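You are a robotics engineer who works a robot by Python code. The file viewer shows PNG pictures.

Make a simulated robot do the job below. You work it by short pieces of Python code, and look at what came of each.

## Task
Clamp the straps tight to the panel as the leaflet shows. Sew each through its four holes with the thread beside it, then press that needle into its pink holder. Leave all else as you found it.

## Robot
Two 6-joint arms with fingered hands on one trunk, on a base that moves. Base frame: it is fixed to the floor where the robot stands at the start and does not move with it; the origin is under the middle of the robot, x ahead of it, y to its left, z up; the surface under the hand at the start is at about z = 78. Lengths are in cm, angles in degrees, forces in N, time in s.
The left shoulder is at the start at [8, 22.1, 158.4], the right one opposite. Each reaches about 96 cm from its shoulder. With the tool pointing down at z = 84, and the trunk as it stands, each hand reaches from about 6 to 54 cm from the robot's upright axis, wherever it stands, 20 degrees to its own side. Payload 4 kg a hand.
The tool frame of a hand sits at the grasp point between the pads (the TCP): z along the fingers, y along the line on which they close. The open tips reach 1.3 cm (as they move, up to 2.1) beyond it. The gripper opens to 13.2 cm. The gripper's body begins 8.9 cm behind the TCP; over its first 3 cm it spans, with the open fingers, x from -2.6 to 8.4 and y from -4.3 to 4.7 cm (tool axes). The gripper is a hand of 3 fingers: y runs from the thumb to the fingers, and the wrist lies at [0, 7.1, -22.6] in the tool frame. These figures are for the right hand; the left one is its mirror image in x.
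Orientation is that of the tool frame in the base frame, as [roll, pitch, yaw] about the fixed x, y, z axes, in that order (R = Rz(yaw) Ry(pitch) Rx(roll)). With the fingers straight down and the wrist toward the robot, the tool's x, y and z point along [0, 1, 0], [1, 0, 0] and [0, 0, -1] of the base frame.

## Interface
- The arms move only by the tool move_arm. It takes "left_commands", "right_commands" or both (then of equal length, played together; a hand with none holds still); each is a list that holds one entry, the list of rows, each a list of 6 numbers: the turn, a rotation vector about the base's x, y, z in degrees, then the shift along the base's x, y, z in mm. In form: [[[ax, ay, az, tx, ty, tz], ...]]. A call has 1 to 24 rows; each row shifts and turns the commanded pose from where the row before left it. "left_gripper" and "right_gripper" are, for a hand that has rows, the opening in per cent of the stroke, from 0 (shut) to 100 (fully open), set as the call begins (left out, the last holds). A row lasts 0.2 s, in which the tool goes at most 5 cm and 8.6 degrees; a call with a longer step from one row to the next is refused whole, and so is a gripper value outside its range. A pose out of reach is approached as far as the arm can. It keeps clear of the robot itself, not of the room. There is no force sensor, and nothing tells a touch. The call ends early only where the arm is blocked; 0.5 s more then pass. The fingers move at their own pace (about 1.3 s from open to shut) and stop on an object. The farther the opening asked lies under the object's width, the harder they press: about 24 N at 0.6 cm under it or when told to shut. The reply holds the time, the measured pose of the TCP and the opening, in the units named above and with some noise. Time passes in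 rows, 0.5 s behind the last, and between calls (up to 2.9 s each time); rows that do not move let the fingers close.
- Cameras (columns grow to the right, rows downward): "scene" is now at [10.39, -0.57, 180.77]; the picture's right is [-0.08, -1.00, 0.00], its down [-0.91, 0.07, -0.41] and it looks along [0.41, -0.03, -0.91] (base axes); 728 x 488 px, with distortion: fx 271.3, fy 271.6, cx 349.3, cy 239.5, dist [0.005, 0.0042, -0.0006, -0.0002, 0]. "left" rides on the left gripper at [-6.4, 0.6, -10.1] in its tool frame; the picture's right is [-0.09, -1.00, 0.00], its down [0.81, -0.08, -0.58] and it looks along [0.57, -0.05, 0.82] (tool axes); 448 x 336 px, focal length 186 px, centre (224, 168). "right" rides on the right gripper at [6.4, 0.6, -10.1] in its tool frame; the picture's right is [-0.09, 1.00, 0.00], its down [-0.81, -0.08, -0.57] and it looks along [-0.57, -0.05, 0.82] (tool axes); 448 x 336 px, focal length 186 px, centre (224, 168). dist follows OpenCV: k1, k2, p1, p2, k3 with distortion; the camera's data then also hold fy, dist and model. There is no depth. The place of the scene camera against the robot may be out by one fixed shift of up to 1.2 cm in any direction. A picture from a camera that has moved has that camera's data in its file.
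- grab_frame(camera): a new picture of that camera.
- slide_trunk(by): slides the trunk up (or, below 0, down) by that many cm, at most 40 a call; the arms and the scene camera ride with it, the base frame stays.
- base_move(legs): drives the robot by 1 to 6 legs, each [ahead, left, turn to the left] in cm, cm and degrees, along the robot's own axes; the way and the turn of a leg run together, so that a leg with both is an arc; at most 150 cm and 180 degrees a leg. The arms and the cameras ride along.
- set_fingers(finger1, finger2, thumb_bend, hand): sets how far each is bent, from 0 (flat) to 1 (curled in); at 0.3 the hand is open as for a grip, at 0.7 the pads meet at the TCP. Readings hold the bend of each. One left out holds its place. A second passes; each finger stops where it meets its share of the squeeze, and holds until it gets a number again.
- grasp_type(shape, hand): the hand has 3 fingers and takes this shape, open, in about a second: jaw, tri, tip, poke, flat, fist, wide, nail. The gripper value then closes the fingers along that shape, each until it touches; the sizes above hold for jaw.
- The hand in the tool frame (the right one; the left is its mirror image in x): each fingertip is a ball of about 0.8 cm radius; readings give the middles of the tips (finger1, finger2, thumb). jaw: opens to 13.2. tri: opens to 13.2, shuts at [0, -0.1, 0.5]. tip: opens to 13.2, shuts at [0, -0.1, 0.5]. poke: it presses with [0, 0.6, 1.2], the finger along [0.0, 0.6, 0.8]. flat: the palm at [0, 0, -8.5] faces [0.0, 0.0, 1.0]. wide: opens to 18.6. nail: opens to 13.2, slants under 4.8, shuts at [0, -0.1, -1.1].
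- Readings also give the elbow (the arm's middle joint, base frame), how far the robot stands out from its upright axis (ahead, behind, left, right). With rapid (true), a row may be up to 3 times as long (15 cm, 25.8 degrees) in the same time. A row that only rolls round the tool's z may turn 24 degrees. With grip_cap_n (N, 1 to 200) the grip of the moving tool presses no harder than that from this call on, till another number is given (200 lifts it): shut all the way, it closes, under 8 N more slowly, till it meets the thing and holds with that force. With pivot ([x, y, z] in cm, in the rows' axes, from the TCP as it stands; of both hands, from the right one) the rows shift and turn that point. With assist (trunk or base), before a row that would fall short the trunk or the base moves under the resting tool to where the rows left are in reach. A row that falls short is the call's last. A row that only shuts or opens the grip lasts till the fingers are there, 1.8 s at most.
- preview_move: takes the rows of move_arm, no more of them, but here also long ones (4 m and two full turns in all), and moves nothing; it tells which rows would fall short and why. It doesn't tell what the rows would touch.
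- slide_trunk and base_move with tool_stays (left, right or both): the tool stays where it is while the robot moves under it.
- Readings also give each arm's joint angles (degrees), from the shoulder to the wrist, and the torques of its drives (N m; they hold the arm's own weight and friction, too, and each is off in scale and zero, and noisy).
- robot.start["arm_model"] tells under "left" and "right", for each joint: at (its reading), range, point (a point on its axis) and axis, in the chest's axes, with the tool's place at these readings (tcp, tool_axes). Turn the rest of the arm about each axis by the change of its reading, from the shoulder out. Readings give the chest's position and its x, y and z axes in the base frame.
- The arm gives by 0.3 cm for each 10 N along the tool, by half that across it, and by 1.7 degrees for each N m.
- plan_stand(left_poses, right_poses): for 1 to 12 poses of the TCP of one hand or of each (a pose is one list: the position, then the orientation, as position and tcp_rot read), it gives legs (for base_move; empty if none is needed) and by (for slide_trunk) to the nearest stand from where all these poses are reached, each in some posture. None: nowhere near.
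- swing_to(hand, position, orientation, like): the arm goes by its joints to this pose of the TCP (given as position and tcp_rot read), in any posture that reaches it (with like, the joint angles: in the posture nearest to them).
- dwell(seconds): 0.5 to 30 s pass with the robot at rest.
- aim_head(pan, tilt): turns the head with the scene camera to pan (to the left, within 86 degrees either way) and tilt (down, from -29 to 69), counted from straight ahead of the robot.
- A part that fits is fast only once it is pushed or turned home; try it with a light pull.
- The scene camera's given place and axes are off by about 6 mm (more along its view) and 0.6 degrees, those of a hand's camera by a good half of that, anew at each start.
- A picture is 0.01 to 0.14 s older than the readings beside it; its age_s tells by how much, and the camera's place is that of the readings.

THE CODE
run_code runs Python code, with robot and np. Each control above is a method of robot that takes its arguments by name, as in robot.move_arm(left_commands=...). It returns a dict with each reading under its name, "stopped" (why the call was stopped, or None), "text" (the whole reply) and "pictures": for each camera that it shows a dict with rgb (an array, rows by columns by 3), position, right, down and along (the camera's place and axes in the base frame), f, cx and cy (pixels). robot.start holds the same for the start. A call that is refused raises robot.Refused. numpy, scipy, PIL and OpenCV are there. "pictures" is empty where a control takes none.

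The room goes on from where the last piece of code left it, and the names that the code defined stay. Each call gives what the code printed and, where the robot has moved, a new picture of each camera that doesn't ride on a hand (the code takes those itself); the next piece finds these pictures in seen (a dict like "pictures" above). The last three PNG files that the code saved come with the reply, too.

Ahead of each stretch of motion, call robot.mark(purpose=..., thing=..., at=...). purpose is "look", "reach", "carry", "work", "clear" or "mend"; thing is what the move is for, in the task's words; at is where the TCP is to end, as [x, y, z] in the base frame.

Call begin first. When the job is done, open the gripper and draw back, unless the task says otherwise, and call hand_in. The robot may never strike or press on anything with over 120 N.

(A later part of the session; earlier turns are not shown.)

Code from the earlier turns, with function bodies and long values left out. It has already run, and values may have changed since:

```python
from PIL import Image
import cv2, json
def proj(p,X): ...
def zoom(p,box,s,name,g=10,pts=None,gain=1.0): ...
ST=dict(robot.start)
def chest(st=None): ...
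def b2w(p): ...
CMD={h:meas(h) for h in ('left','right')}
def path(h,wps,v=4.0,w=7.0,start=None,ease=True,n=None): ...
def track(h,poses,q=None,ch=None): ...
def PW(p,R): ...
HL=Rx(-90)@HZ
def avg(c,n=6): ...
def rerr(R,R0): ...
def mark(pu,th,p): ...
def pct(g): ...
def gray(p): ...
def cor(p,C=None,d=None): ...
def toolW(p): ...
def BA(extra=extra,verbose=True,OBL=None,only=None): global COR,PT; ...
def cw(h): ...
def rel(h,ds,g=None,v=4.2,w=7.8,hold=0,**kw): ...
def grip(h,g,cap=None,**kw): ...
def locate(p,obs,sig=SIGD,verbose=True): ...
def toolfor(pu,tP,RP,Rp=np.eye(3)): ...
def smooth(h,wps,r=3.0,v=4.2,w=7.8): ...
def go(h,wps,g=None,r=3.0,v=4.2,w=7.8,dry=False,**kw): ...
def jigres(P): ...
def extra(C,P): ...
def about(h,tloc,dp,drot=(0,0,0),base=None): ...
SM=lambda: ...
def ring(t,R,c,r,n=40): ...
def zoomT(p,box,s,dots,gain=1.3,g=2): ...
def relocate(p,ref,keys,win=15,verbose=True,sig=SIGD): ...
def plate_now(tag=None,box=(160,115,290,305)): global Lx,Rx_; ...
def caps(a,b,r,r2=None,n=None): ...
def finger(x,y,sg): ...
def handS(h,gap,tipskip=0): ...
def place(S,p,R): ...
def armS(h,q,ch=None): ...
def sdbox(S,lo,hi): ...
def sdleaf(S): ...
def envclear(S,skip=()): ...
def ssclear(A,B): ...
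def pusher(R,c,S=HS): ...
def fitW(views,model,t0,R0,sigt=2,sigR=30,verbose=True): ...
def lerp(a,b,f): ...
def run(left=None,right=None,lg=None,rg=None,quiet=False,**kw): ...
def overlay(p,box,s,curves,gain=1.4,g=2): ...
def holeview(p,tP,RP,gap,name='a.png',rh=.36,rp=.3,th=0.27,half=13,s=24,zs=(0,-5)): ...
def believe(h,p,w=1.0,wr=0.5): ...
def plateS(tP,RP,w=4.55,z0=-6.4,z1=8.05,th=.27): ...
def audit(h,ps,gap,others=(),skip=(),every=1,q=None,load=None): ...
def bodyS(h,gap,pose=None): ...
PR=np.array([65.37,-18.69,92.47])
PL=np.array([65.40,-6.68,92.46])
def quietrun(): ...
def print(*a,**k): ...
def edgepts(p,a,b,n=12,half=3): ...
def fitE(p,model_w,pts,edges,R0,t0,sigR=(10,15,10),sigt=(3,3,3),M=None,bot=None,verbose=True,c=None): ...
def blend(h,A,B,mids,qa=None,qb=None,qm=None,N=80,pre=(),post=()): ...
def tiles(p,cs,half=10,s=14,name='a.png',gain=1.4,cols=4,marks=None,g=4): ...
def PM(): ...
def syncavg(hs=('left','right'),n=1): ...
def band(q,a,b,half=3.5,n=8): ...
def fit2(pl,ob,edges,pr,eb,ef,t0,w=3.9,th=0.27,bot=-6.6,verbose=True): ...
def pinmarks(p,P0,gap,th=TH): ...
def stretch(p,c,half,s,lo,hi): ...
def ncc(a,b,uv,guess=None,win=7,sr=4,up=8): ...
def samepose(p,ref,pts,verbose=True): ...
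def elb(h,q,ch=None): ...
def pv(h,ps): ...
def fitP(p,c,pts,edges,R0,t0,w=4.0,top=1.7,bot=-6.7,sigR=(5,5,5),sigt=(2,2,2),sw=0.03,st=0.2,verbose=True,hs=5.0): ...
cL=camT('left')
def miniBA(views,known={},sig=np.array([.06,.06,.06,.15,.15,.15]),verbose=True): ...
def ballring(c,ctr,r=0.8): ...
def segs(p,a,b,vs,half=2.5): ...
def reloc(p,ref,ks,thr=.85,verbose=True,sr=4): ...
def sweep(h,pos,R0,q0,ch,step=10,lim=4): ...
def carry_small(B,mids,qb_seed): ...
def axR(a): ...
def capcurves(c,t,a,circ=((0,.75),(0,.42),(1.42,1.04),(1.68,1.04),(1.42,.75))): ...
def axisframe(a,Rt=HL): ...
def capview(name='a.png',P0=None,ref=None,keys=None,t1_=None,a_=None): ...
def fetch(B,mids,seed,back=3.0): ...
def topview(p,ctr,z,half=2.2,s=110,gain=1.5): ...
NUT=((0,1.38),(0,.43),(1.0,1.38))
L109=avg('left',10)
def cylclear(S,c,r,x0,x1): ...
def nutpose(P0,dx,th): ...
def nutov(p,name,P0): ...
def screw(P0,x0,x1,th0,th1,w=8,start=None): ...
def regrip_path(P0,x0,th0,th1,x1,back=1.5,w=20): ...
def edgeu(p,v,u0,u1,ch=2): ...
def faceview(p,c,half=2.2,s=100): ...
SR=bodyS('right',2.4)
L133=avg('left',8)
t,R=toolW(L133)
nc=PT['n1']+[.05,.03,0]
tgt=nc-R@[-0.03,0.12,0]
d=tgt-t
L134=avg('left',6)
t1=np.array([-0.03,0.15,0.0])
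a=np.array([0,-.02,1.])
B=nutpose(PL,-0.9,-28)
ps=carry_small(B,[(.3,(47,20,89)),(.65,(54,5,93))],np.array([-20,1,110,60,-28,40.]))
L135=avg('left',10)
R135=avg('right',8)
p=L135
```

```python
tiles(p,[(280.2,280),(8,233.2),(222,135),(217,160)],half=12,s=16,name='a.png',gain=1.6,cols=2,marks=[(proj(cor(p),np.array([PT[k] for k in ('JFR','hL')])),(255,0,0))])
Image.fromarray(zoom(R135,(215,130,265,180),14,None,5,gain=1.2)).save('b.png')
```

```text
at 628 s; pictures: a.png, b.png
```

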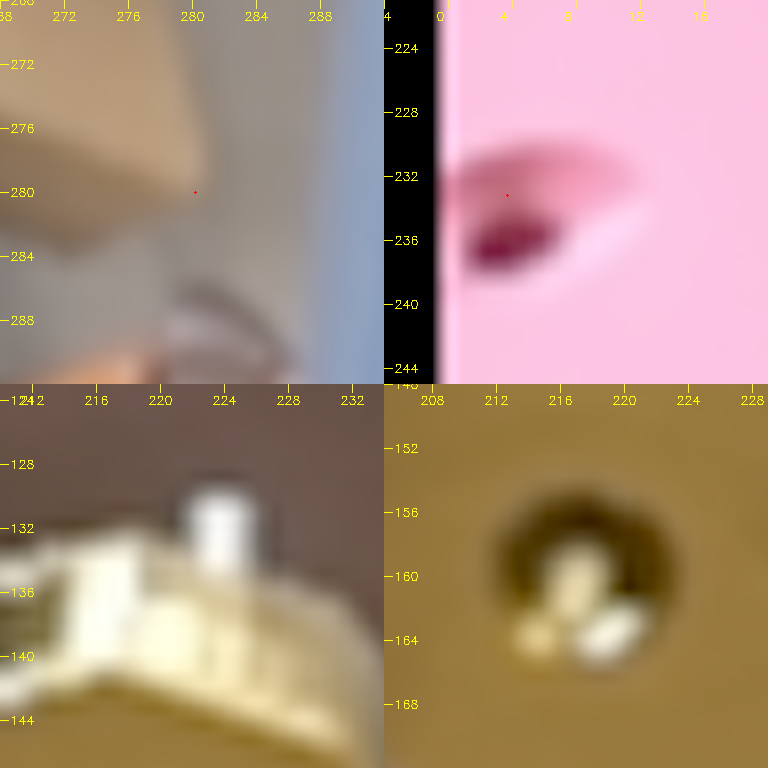

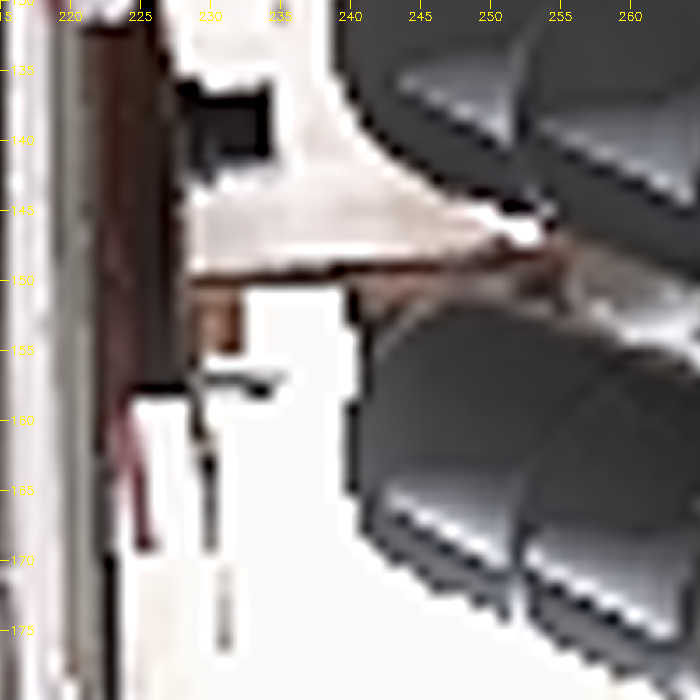

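```python
locate(p,{tuple(PL+[1.3,0,0]):(223.5,133.9),'JFR':(280.9,279.7),'hL':(5,234.2)})
t1=np.array([0.04,0.12,0.0]);a=np.array([0,-.02,1.]);tP=t1+1.6*a;RP=axisframe(a)
t,R=toolW(p);print(t,t+R@tP-PL,R@a,cw('left')[0])
Image.fromarray(np.hstack([overlay(x,(190,120,245,185),10,[(proj(cL,ring(tt,axR(a),(x_,0,0),r,60)),(255,0,0)) for x_,r in NUT]+[(proj(cor(x),ring(P0,np.eye(3),(x_,0,0),.3,30)),(0,255,0)) for x_ in (0,1.3)],gain=1.8,g=10) for x,tt,P0 in ((L109,np.array([-.06,.19,0]),PR),(L135,t1,PL))])).save('c.png')
```

```text
locate [ 0.02  0.09 -0.06  0.04  0.01 -0.13] res px [-0.4  0.3  0.2  0.1 -0.  -0.3]
[62.83 -6.54 92.38] [-0.97  0.23 -0.17] [ 1. -0. -0.] [62.9  -6.83 92.5 ]
at 628 s; pictures: c.png
```

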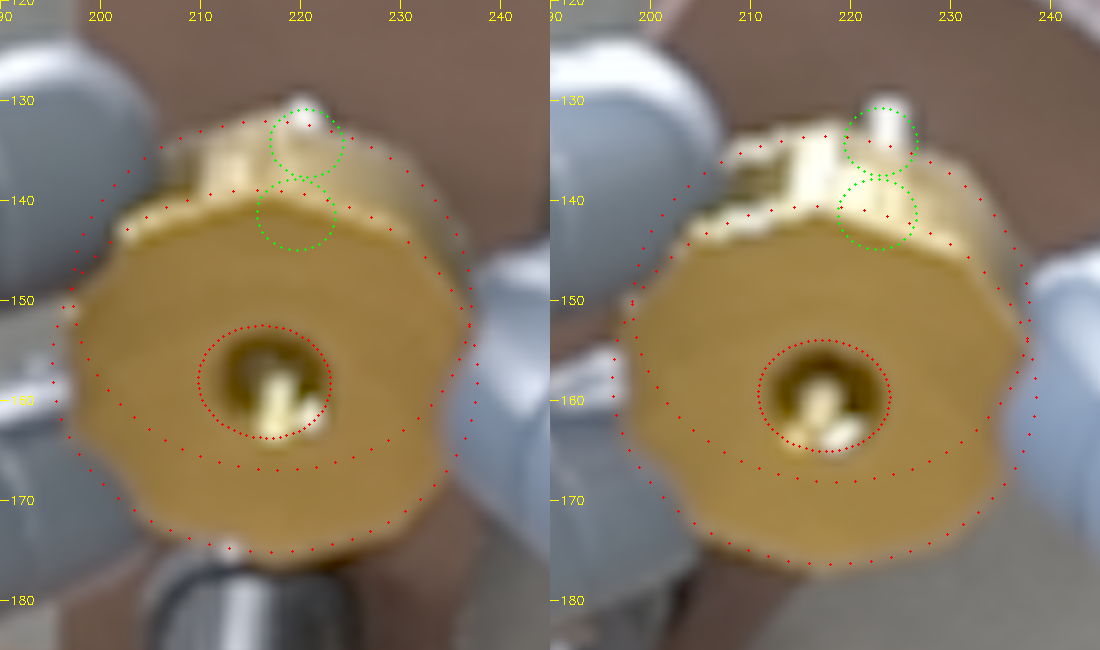

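```python
believe('left',L135)
t1=np.array([-0.01,0.12,-0.08]);tP=t1+1.6*a
A=nutpose(PL,-0.35,-28);B=nutpose(PL,0.55,-28)
ps=path('left',[PW(*A)],v=.4,w=7)+path('left',[PW(*B)],v=.3,start=PW(*A))
mark('carry','left thumb nut',B[0])
run(left=ps)
L136=avg('left',8);R136=avg('right',8);p=L136;print(ST['left_fingertips'],ST['left_joint torques'])
nutov(p,'c.png',PL);Image.fromarray(zoom(R136,(215,130,265,180),14,None,5,gain=1.2)).save('b.png')
```

```text
t 629.2
left W [64.57 -6.71 92.56] err [0.14 0.08 0.05] rot err [0.1  0.01 0.17] gap 2.11 q [-20.9   2.3 103.8  97.  -14.7  19.7]
[[-1.23, 1.69, 0.5], [1.2, 1.62, 0.38], [-0.03, -1.85, 0.35]] [-1.45, 10.05, -0.6, 9.28, 0.36, -0.27, -0.25]
at 629 s; pictures: scene, c.png, b.png
```

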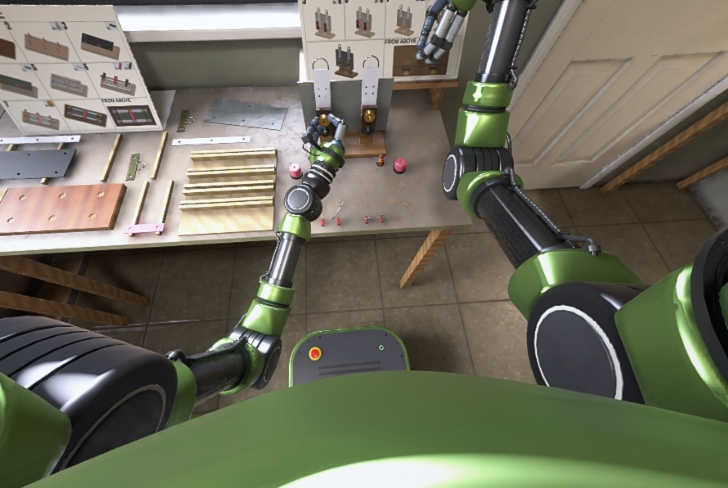

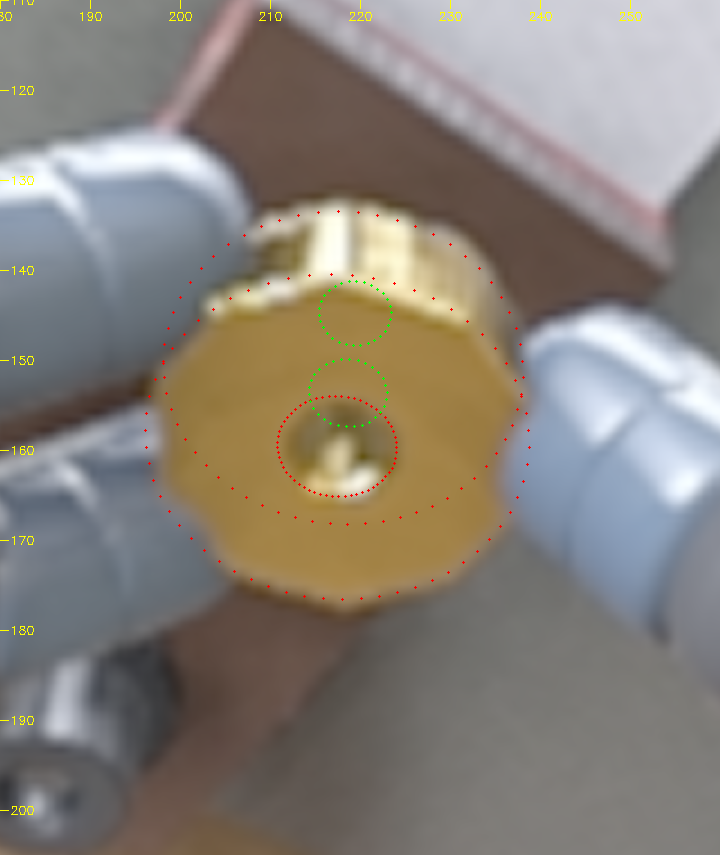

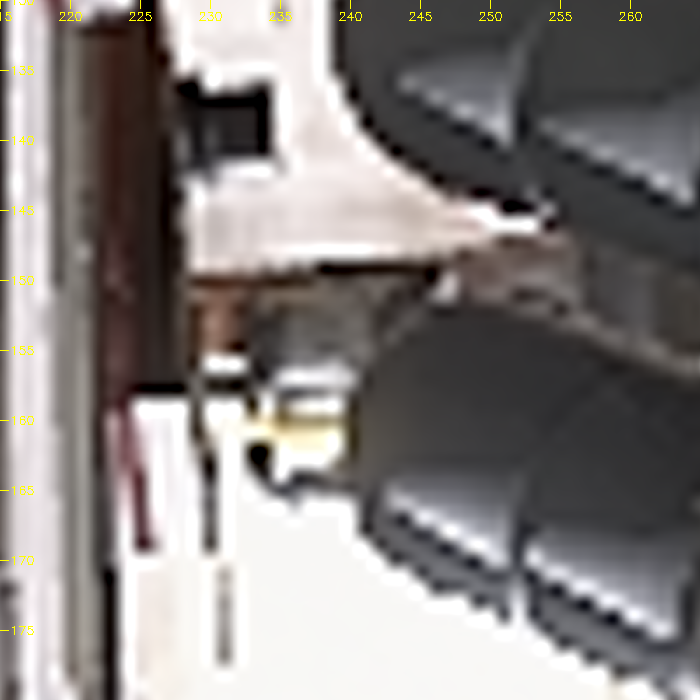

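```python
PLc=PL+[0,-.03,0]
B=nutpose(PLc,1.42,-28)
ps=path('left',[PW(*B)],v=.3)+screw(PLc,1.42,1.47,-28,274,w=8.3)
Q,E=track('left',ps);print(Q[::5].round(0),Q[-1],len(ps))
mark('work','left thumb nut',b2w(ps[-1][0]))
run(left=ps)
L137=avg('left',8);R137=avg('right',8);p=L137;print(ST['left_fingertips'],ST['left_joint torques'])
nutov(p,'c.png',PL);Image.fromarray(zoom(R137,(215,130,265,180),14,None,5,gain=1.2)).save('b.png')
Image.fromarray(np.hstack([faceview(x,[65.15,PL[1],PL[2]],s=70) for x in [L137]])).save('a.png')
```

```text
[[ -21.    3.  102.   99.  -15.   18.]
 [ -20.    4.  103.   70.  -20.   37.]
 [ -20.    6.  109.   24.  -43.   47.]
 [ -24.    9.  110.   -5.  -65.   35.]
 [ -30.   12.  107.  -33.  -77.   16.]
 [ -34.   14.  100.  -62.  -78.   -4.]
 [ -35.   13.   93.  -90.  -72.  -22.]
 [ -32.   10.   90. -117.  -58.  -37.]
 [ -28.    7.   92. -146.  -38.  -46.]] [ -26.96    6.69   92.22 -149.07  -36.19  -45.72] 42
t 638.9
left W [65.31 -6.69 92.55] err [-0.04  0.04 -0.03] rot err [-0.27  0.36  0.24] gap 2.15 q [ -27.4    6.1   93.7 -147.1  -35.9  -47.9]
[[-1.17, 1.64, 0.36], [1.29, 1.47, 0.42], [-0.03, -1.85, 0.35]] [-1.37, 13.49, -0.57, 10.33, -0.33, -0.34, 0.13]
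at 639 s; pictures: scene, c.png, b.png, a.png
```

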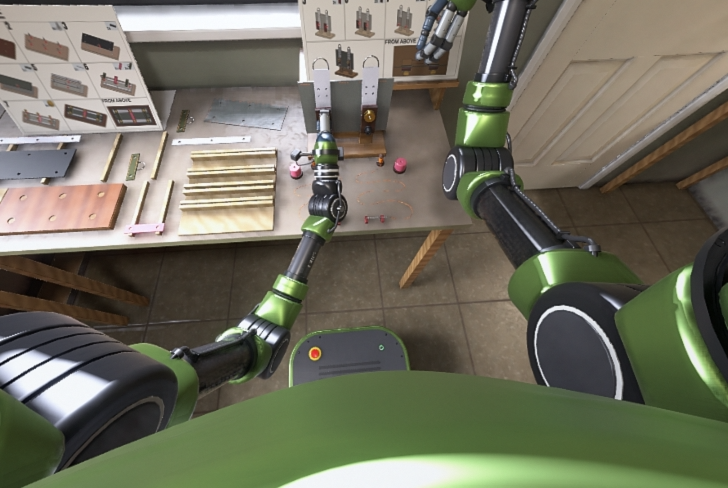

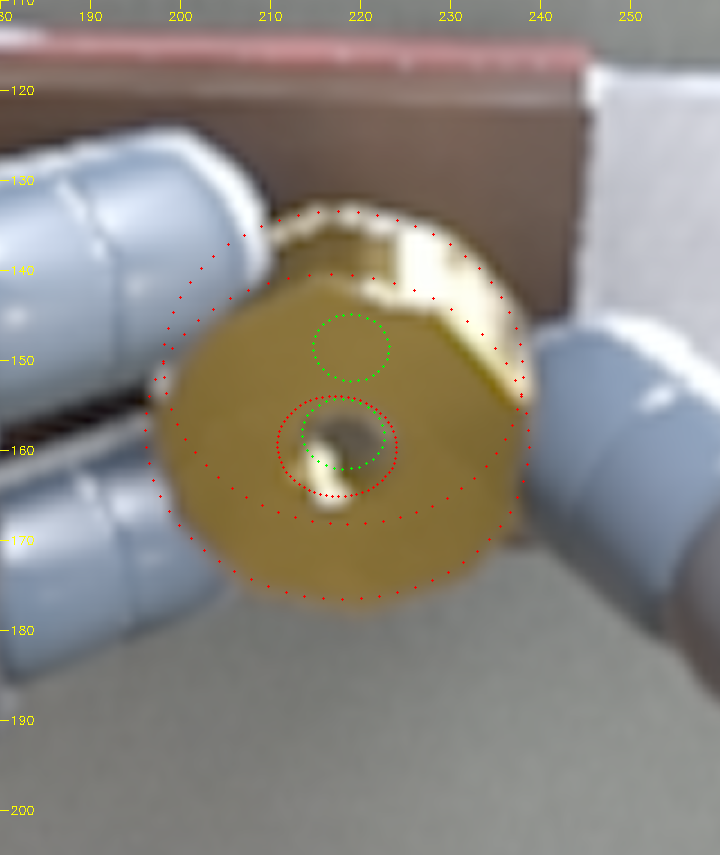

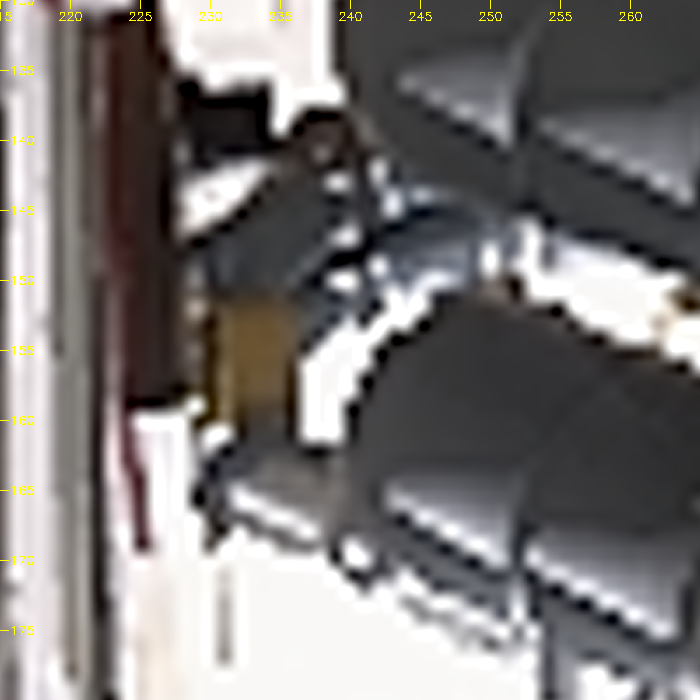

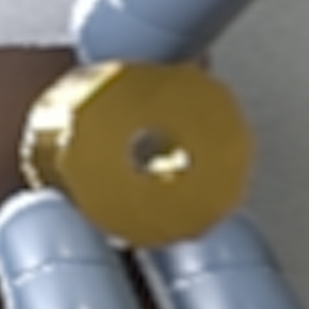

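```python
t1=np.array([-0.03,0.11,0.0]);tP=t1+1.6*a
def nutpass(P0,x0,th0,th1,x1,th2,x2,cap=22):
    ps=[PW(*nutpose(P0,x0,th0))]+regrip_path(P0,x0,th0,th1,x1)
    mark('work','left thumb nut',b2w(ps[-1][0]))
    run(left=ps,lg=pct(3.2),rapid=True,quiet=True)
    La=avg('left',6);Ra=avg('right',6)
    run(left=[CMD['left']]*3,lg=0,grip_cap_n=cap,quiet=True);print(ST['left_fingertips'],ST['left_joint torques'])
    Lb=avg('left',6)
    run(left=screw(P0,x1+.04,x2,th1,th2,w=8.3));Lc=avg('left',6);print(ST['left_fingertips'],ST['left_joint torques'])
    Image.fromarray(np.hstack([faceview(x,[65.2,PL[1],PL[2]],s=90) for x in (La,Lb,Lc)])).save('a.png')
    Image.fromarray(np.hstack([zoom(x,(185,120,255,190),6,None,10,gain=1.8) for x in (La,Lb,Lc)])).save('c.png')
    return La,Lb,Lc,Ra
N2=nutpass(PLc,1.3,274,-14,1.3,274,1.45)
Image.fromarray(zoom(N2[3],(215,130,265,180),14,None,5,gain=1.2)).save('b.png')
```

```text
[[-1.22, 1.63, 0.45], [1.21, 1.79, 0.53], [0.04, -1.73, 0.31]] [-1.6, 7.81, -1.26, 8.09, 0.32, 0.24, -0.03]
t 653.7
left W [65.3  -6.38 92.74] err [0.05 0.37 0.17] rot err [-0.17  0.23  0.39] gap 1.96 q [ -27.3    6.    94.1 -147.1  -35.7  -48.2]
[[-1.26, 1.52, 0.37], [1.27, 1.77, 0.49], [0.01, -1.35, 0.22]] [-8.01, 15.79, -0.35, 11.96, -1.03, 0.49, 1.01]
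at 654 s; pictures: scene, a.png, c.png, b.png
```

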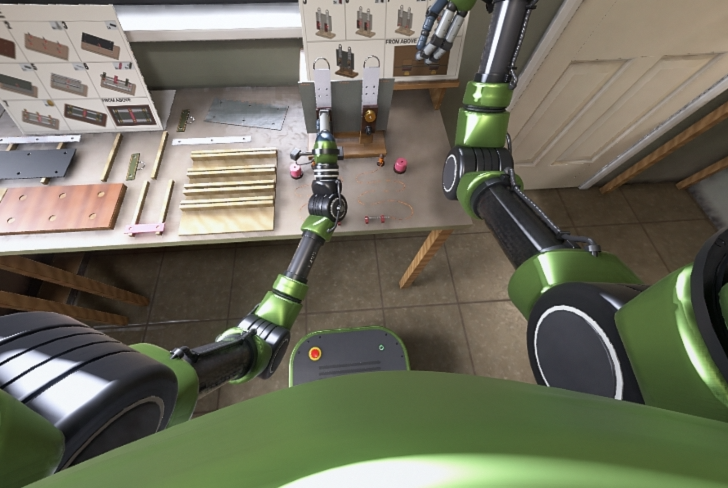

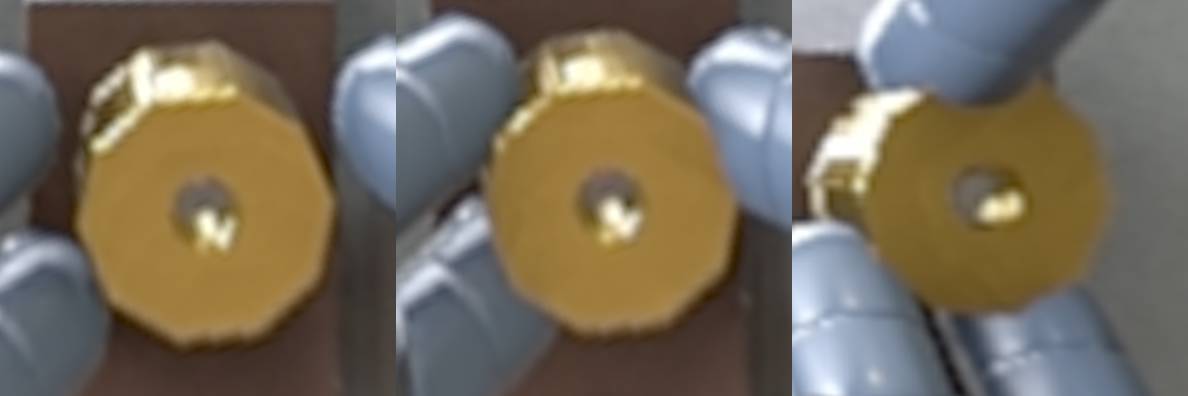

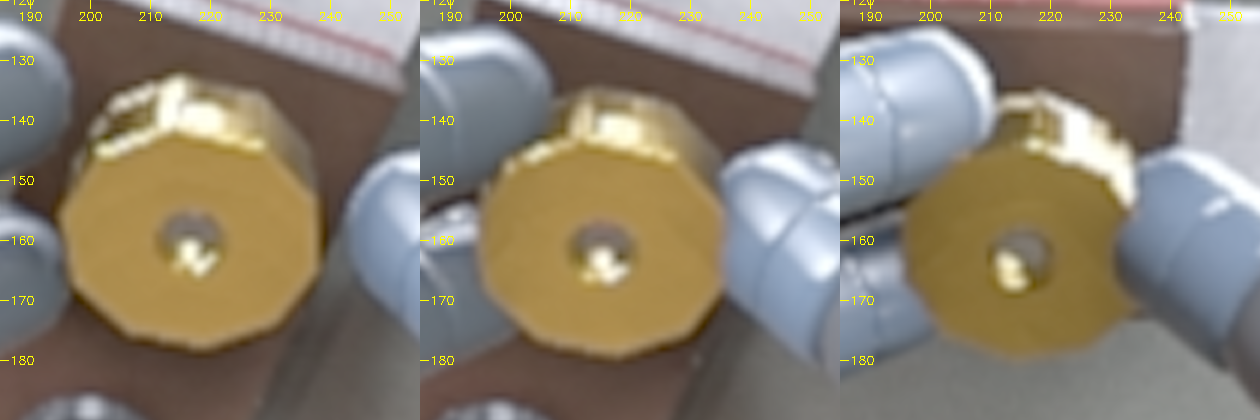

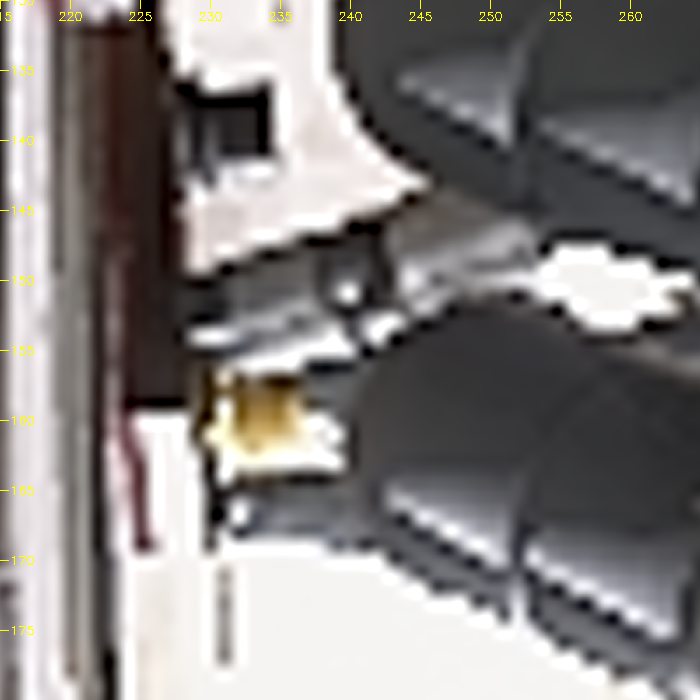

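```python
def nutre(P0,x0,th0,th1,x1,back=1.5):
    ps=[PW(*nutpose(P0,x0,th0))]+regrip_path(P0,x0,th0,th1,x1,back=back)
    mark('work','left thumb nut',b2w(ps[-1][0]))
    run(left=ps,lg=pct(3.2),rapid=True)
    La=avg('left',6);Ra=avg('right',6)
    Image.fromarray(np.hstack([overlay(La,(185,120,255,190),9,[(proj(cL,ring(t1,axR(a),(x,0,0),r,60)),(255,0,0)) for x,r in NUT],gain=1.8,g=5),cv2.resize(faceview(La,[65.2,PL[1],PL[2]]),(630,630))])).save('c.png')
    return La,Ra
PLd=PLc+[0,.02,-.12]
N3=nutre(PLd,1.25,274,-14,1.25)
Image.fromarray(np.hstack([zoom(x,(215,130,255,180),12,None,5,gain=1.2) for x in (N2[3],N3[1])])).save('b.png')
```

```text
t 658.0
left W [65.22 -6.92 92.43] err [ 0.17 -0.12  0.1 ] rot err [-0.03  0.3   0.04] gap 3.19 q [-19.9   3.3 105.1  64.9 -20.7  40.6]
at 658 s; pictures: scene, c.png, b.png
```

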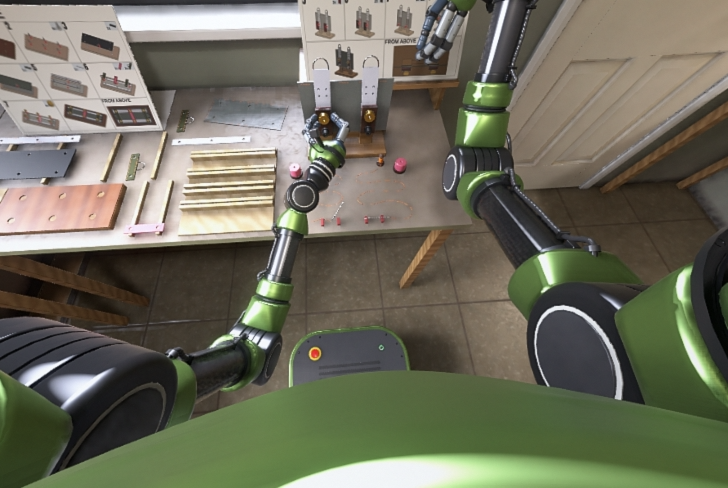

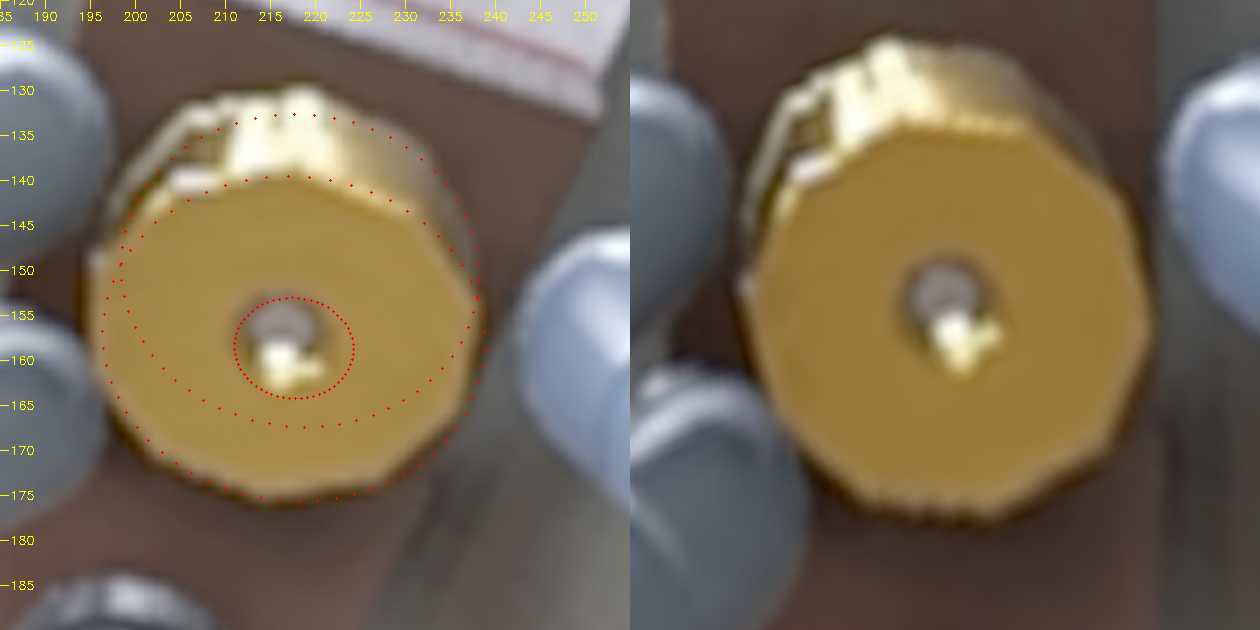

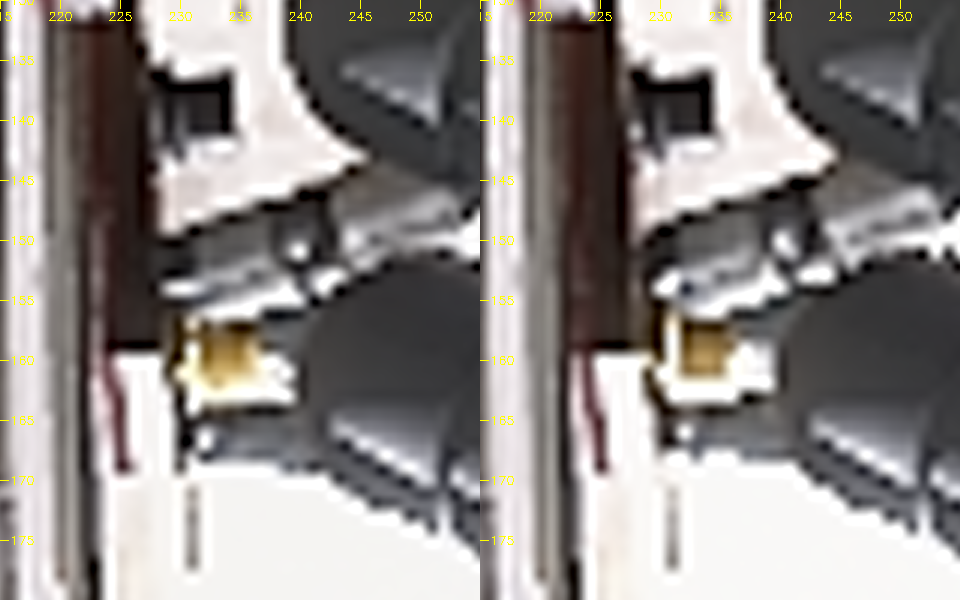

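```python
def nutturn(P0,x1,th1,segs,cap=200):
    mark('work','left thumb nut',nutpose(P0,x1,segs[-1][0])[0])
    run(left=[PW(*nutpose(P0,x1,th1))]*3,lg=0,grip_cap_n=cap,quiet=True);print(ST['left_fingertips'],ST['left_joint torques'])
    return nutgo(P0,x1,th1,segs,[avg('left',6)])
def nutgo(P0,x1,th1,segs,Ls):
    for th2,x2,dP in segs:
        n=int(np.ceil(abs(th2-th1)/8.3))+1;wt=np.ones(n);wt[0]=wt[-1]=.5;s=np.cumsum(wt)/wt.sum()
        ps=[PW(*nutpose(P0+f*np.array(dP),x1+f*(x2-x1),th1+f*(th2-th1))) for f in s]
        run(left=ps);Ls.append(avg('left',6));print(ST['left_fingertips'],ST['left_joint torques']);P0=P0+dP;x1,th1=x2,th2
    Image.fromarray(np.hstack([faceview(x,[65.25,PL[1],PL[2]],s=70) for x in Ls])).save('a.png')
    Image.fromarray(np.hstack([zoom(x,(185,120,255,190),4.4,None,10,gain=1.8) for x in Ls])).save('c.png')
    return Ls
t1=np.array([-0.05,0.14,0.0]);tP=t1+1.6*a
Ls=nutturn(PLd+[0,.07,.03],1.28,-15,[(147,1.36,(0,-.02,.03)),(273,1.42,(0,0,.03))])
```

```text
[[-1.27, 1.8, 0.54], [1.28, 1.67, 0.5], [0.01, -1.61, 0.29]] [-1.04, 8.74, -0.98, 9.11, 0.35, 0.66, -0.32]
t 664.4
left W [65.3  -6.52 92.51] err [ 0.13 -0.03  0.14] rot err [0.   0.31 0.02] gap 1.89 q [-33.8  13.  102.  -61.6 -79.2  -5.3]
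[[-1.16, 1.65, 0.5], [1.22, 1.5, 0.4], [0.01, -1.53, 0.24]] [-3.59, 15.73, -0.94, 10.93, -0.86, 1.74, 0.27]
t 668.5
left W [65.34 -6.84 92.72] err [ 0.11 -0.15  0.16] rot err [-0.01  0.29  0.29] gap 1.68 q [ -27.6    6.2   93.9 -146.3  -36.1  -48.3]
[[-1.26, 1.57, 0.49], [1.18, 1.25, 0.35], [0.11, -1.22, 0.25]] [-2.11, 8.46, -0.06, 8.18, 0.01, 0.22, 0.01]
at 669 s; pictures: scene, a.png, c.png
```

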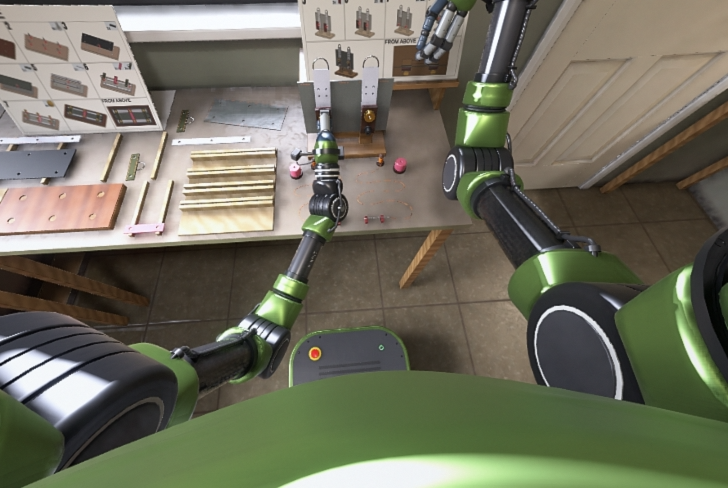

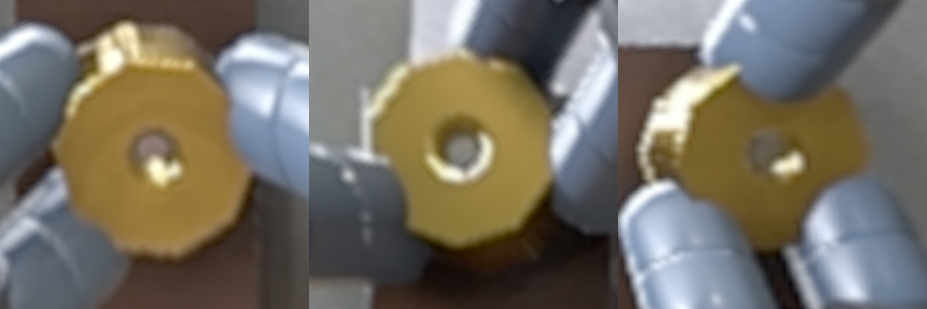

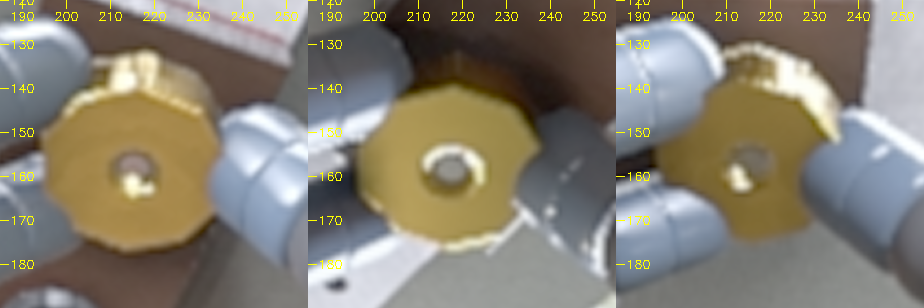

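```python
t1=np.array([-0.03,0.12,0.0]);tP=t1+1.6*a
PLd=PLc+[0,.08,-.1]
N4=nutre(PLd,1.25,273,-14,1.37)
Image.fromarray(np.hstack([zoom(x,(215,130,255,180),8,None,5,gain=1.2) for x in (N2[3],N3[1],N4[1])])).save('b.png')
```

```text
t 672.9
left W [65.41 -6.85 92.51] err [ 0.23 -0.1   0.15] rot err [-0.23 -0.03  0.29] gap 3.32 q [-19.8   3.5 104.7  66.2 -20.3  39.3]
at 673 s; pictures: scene, c.png, b.png
```

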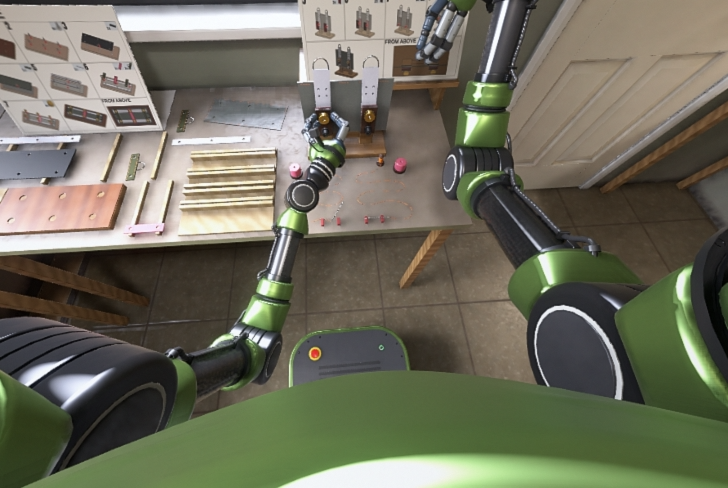

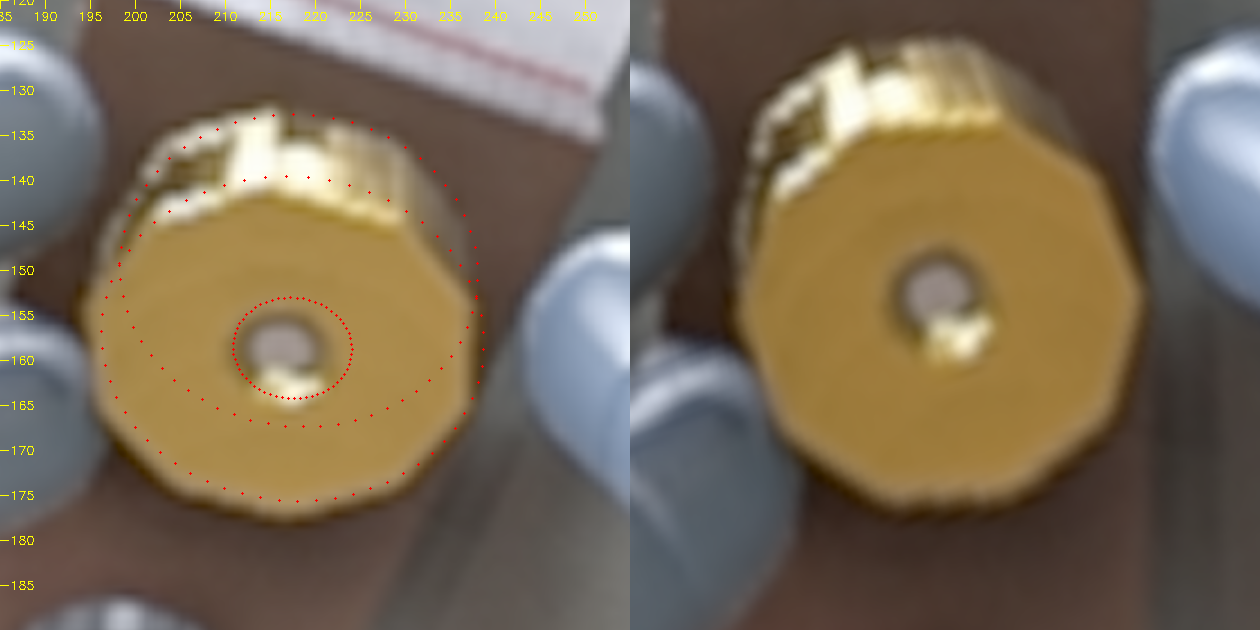

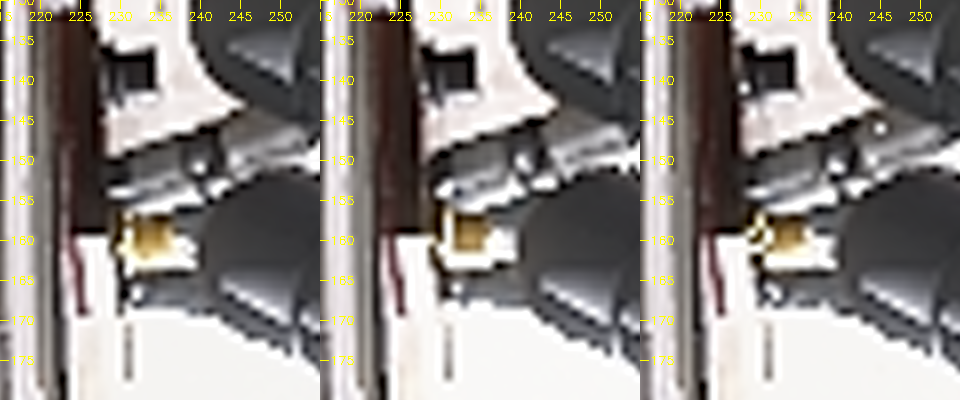

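```python
t1=np.array([-0.02,0.14,0.0]);tP=t1+1.6*a
P0=PLd+[0,.06,-.04]
Ls=nutturn(P0,1.39,-19,[(107,1.46,(0,-.05,.06))]);P0=P0+[0,-.05,.06];th=107
def slid():
    f=ST['left_fingertips'];return abs(f[0][1]-f[1][1])>.42
for th2,dP in ((161,(0,-.02,.02)),(215,(0,0,.02)),(269,(0,0,0))):
    if slid(): break
    Ls=nutgo(P0,1.47,th,[(th2,1.48,dP)],Ls);P0=P0+dP;th=th2
print(th)
```

```text
[[-1.19, 1.82, 0.47], [1.21, 1.56, 0.46], [0.05, -1.89, 0.3]] [-0.13, 9.52, -0.95, 9.02, 0.38, 0.78, -0.33]
t 678.3
left W [65.37 -6.57 92.27] err [ 0.11 -0.01  0.01] rot err [-0.38 -0.04  0.26] gap 2.04 q [-29.8  11.9 107.9 -33.3 -77.3  15.6]
[[-1.26, 1.3, 0.31], [1.23, 1.14, 0.31], [0.04, -1.43, 0.11]] [-4.94, 15.6, -0.24, 10.92, -0.06, 2.35, -0.46]
t 680.8
left W [65.42 -6.47 92.51] err [0.13 0.03 0.14] rot err [-0.36  0.3   0.22] gap 2.01 q [-34.6  13.3  99.3 -71.1 -77.8 -11.4]
[[-1.26, 1.3, 0.31], [1.23, 1.14, 0.31], [0.04, -1.48, 0.04]] [-4.57, 14.69, -0.7, 9.9, -0.73, 2.02, 0.08]
t 683.7
left W [65.43 -6.49 92.76] err [0.15 0.04 0.24] rot err [-0.33  0.02 -0.04] gap 1.76 q [ -33.8   10.9   92.7 -106.9  -63.5  -33.5]
[[-1.23, 1.16, 0.4], [1.18, 0.89, 0.19], [-0.02, -1.37, 0.27]] [-2.46, 13.51, -0.66, 9.97, -1.17, 0.86, 0.26]
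t 686.5
left W [65.53 -6.75 92.73] err [ 0.25 -0.09  0.17] rot err [-0.25  0.15 -0.12] gap 1.75 q [ -28.     6.6   93.2 -143.6  -38.4  -46.9]
[[-1.27, 1.39, 0.38], [1.18, 0.89, 0.19], [-0.02, -1.37, 0.27]] [-0.93, 8.54, -0.99, 8.41, -0.24, 0.17, -0.16]
269
at 687 s; pictures: scene, a.png, c.png
```

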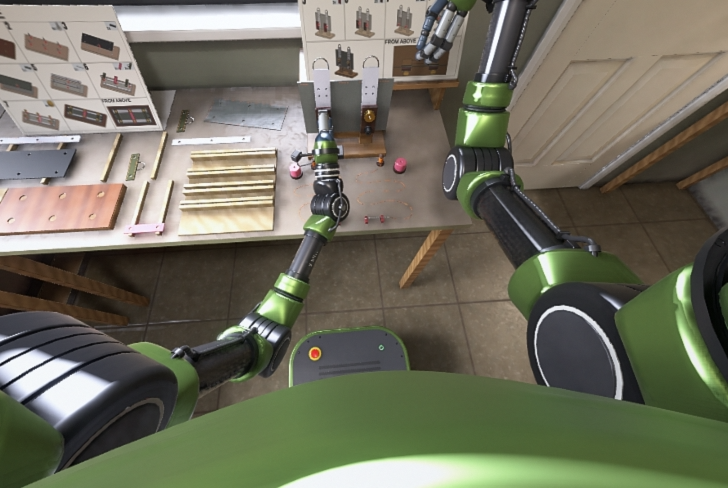

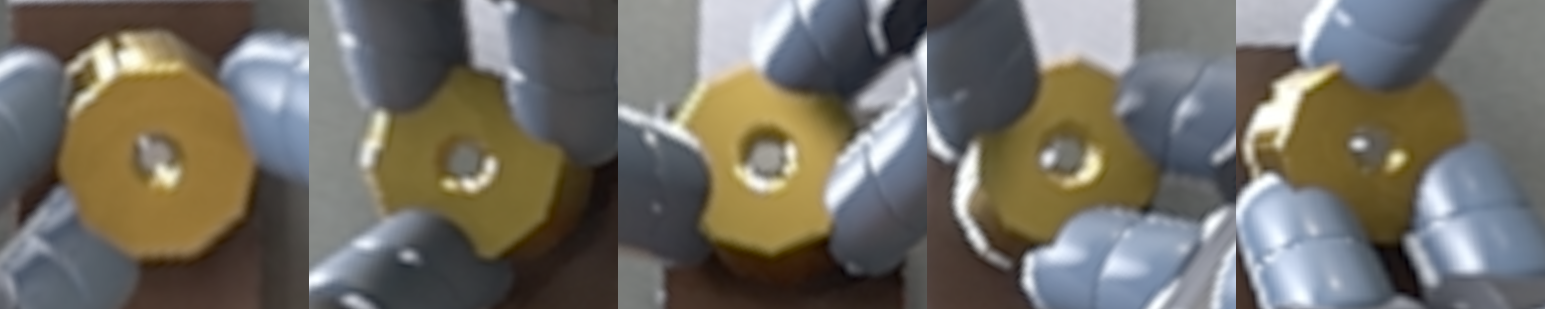

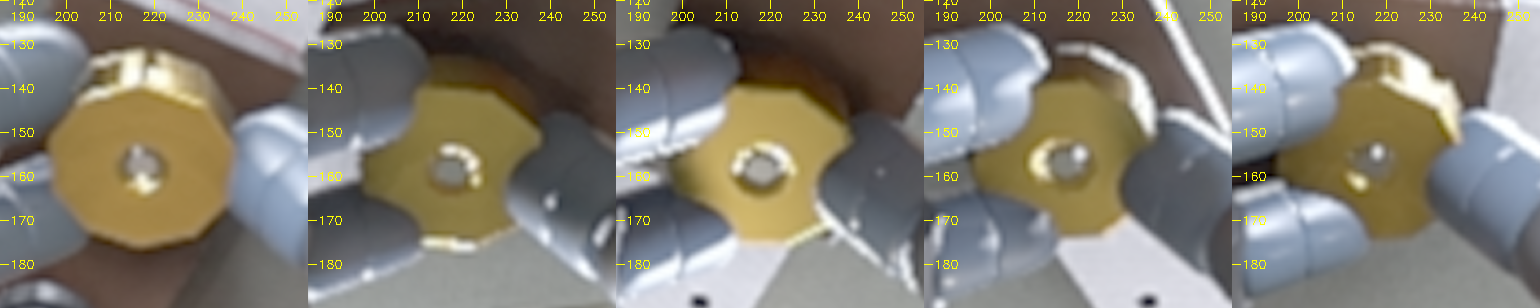

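```python
t1=np.array([-0.02,0.12,0.0]);tP=t1+1.6*a
N5=nutre(P0+[0,0,-.05],1.35,269,150,1.5,back=1.0)
Image.fromarray(np.hstack([zoom(x,(215,130,255,180),8,None,5,gain=1.2) for x in (N3[1],N4[1],N5[1])])).save('b.png')
```

```text
t 689.7
left W [65.48 -6.79 92.45] err [ 0.17 -0.27  0.13] rot err [0.1  0.14 0.03] gap 3.15 q [-34.1  13.4 100.9 -63.8 -78.8  -6.3]
at 690 s; pictures: scene, c.png, b.png
```

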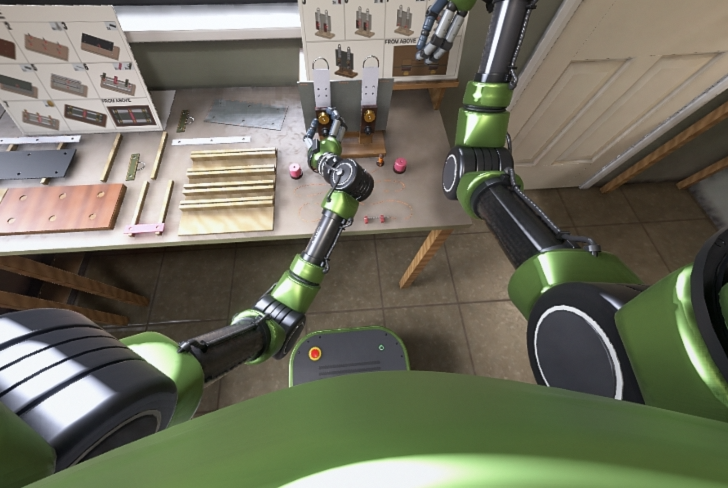

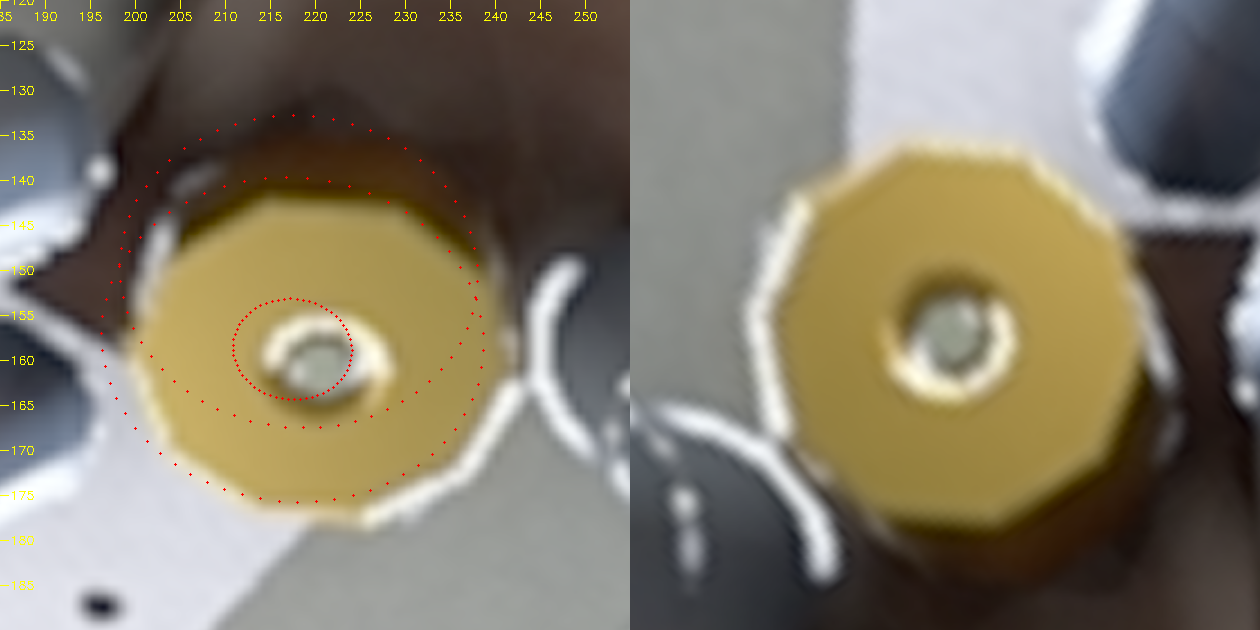

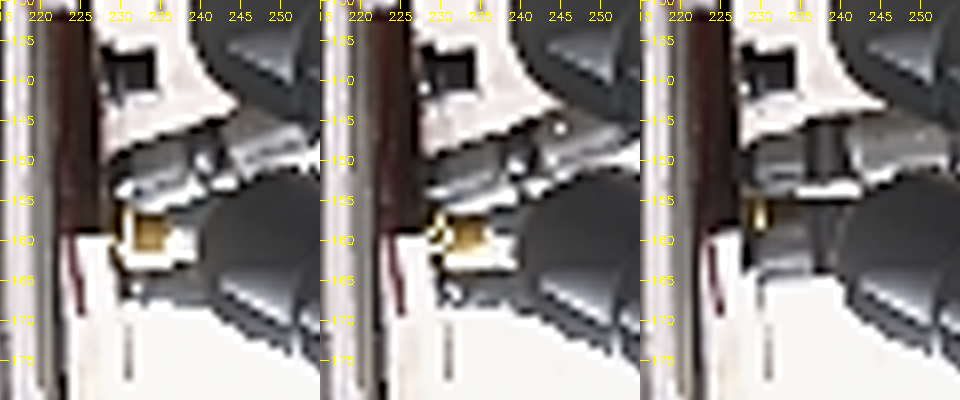

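```python
P0=P0+[0,.12,-.05]
mark('work','left thumb nut',nutpose(P0,1.5,159)[0])
run(left=screw(P0,1.5,1.5,150,158,w=8.3),quiet=True)
Ls=nutturn(P0,1.5,158,[(180,1.55,(0,-.03,0)),(202,1.56,(0,0,0))])
```

```text
[[-1.15, 2.43, 0.51], [1.16, 1.05, 0.62], [-0.01, -1.99, 0.39]] [-2.27, 6.6, -0.47, 2.8, 1.58, 0.15, -1.14]
t 693.4
left W [65.45 -5.89 91.82] err [ 0.1   0.54 -0.57] rot err [0.1  0.46 0.21] gap 0.9 q [-34.5  12.4  96.  -84.1 -73.6 -19.7]
[[-1.14, 0.78, 0.29], [1.14, -1.22, -0.52], [-0.09, -0.74, 0.08]] [-8.34, 19.94, -0.39, 13.67, -1.51, 4.06, 0.92]
t 694.9
left W [65.46 -5.56 91.89] err [ 0.1   0.89 -0.54] rot err [-0.07  0.47  0.52] gap 0.57 q [-33.8  11.2  93.3 -98.6 -67.8 -28.3]
[[-1.22, -0.05, -0.14], [1.18, -1.3, -0.49], [0.02, -0.49, -0.13]] [-12.77, 21.09, -0.74, 13.59, -1.7, 4.88, 1.55]
at 695 s; pictures: scene, a.png, c.png
```

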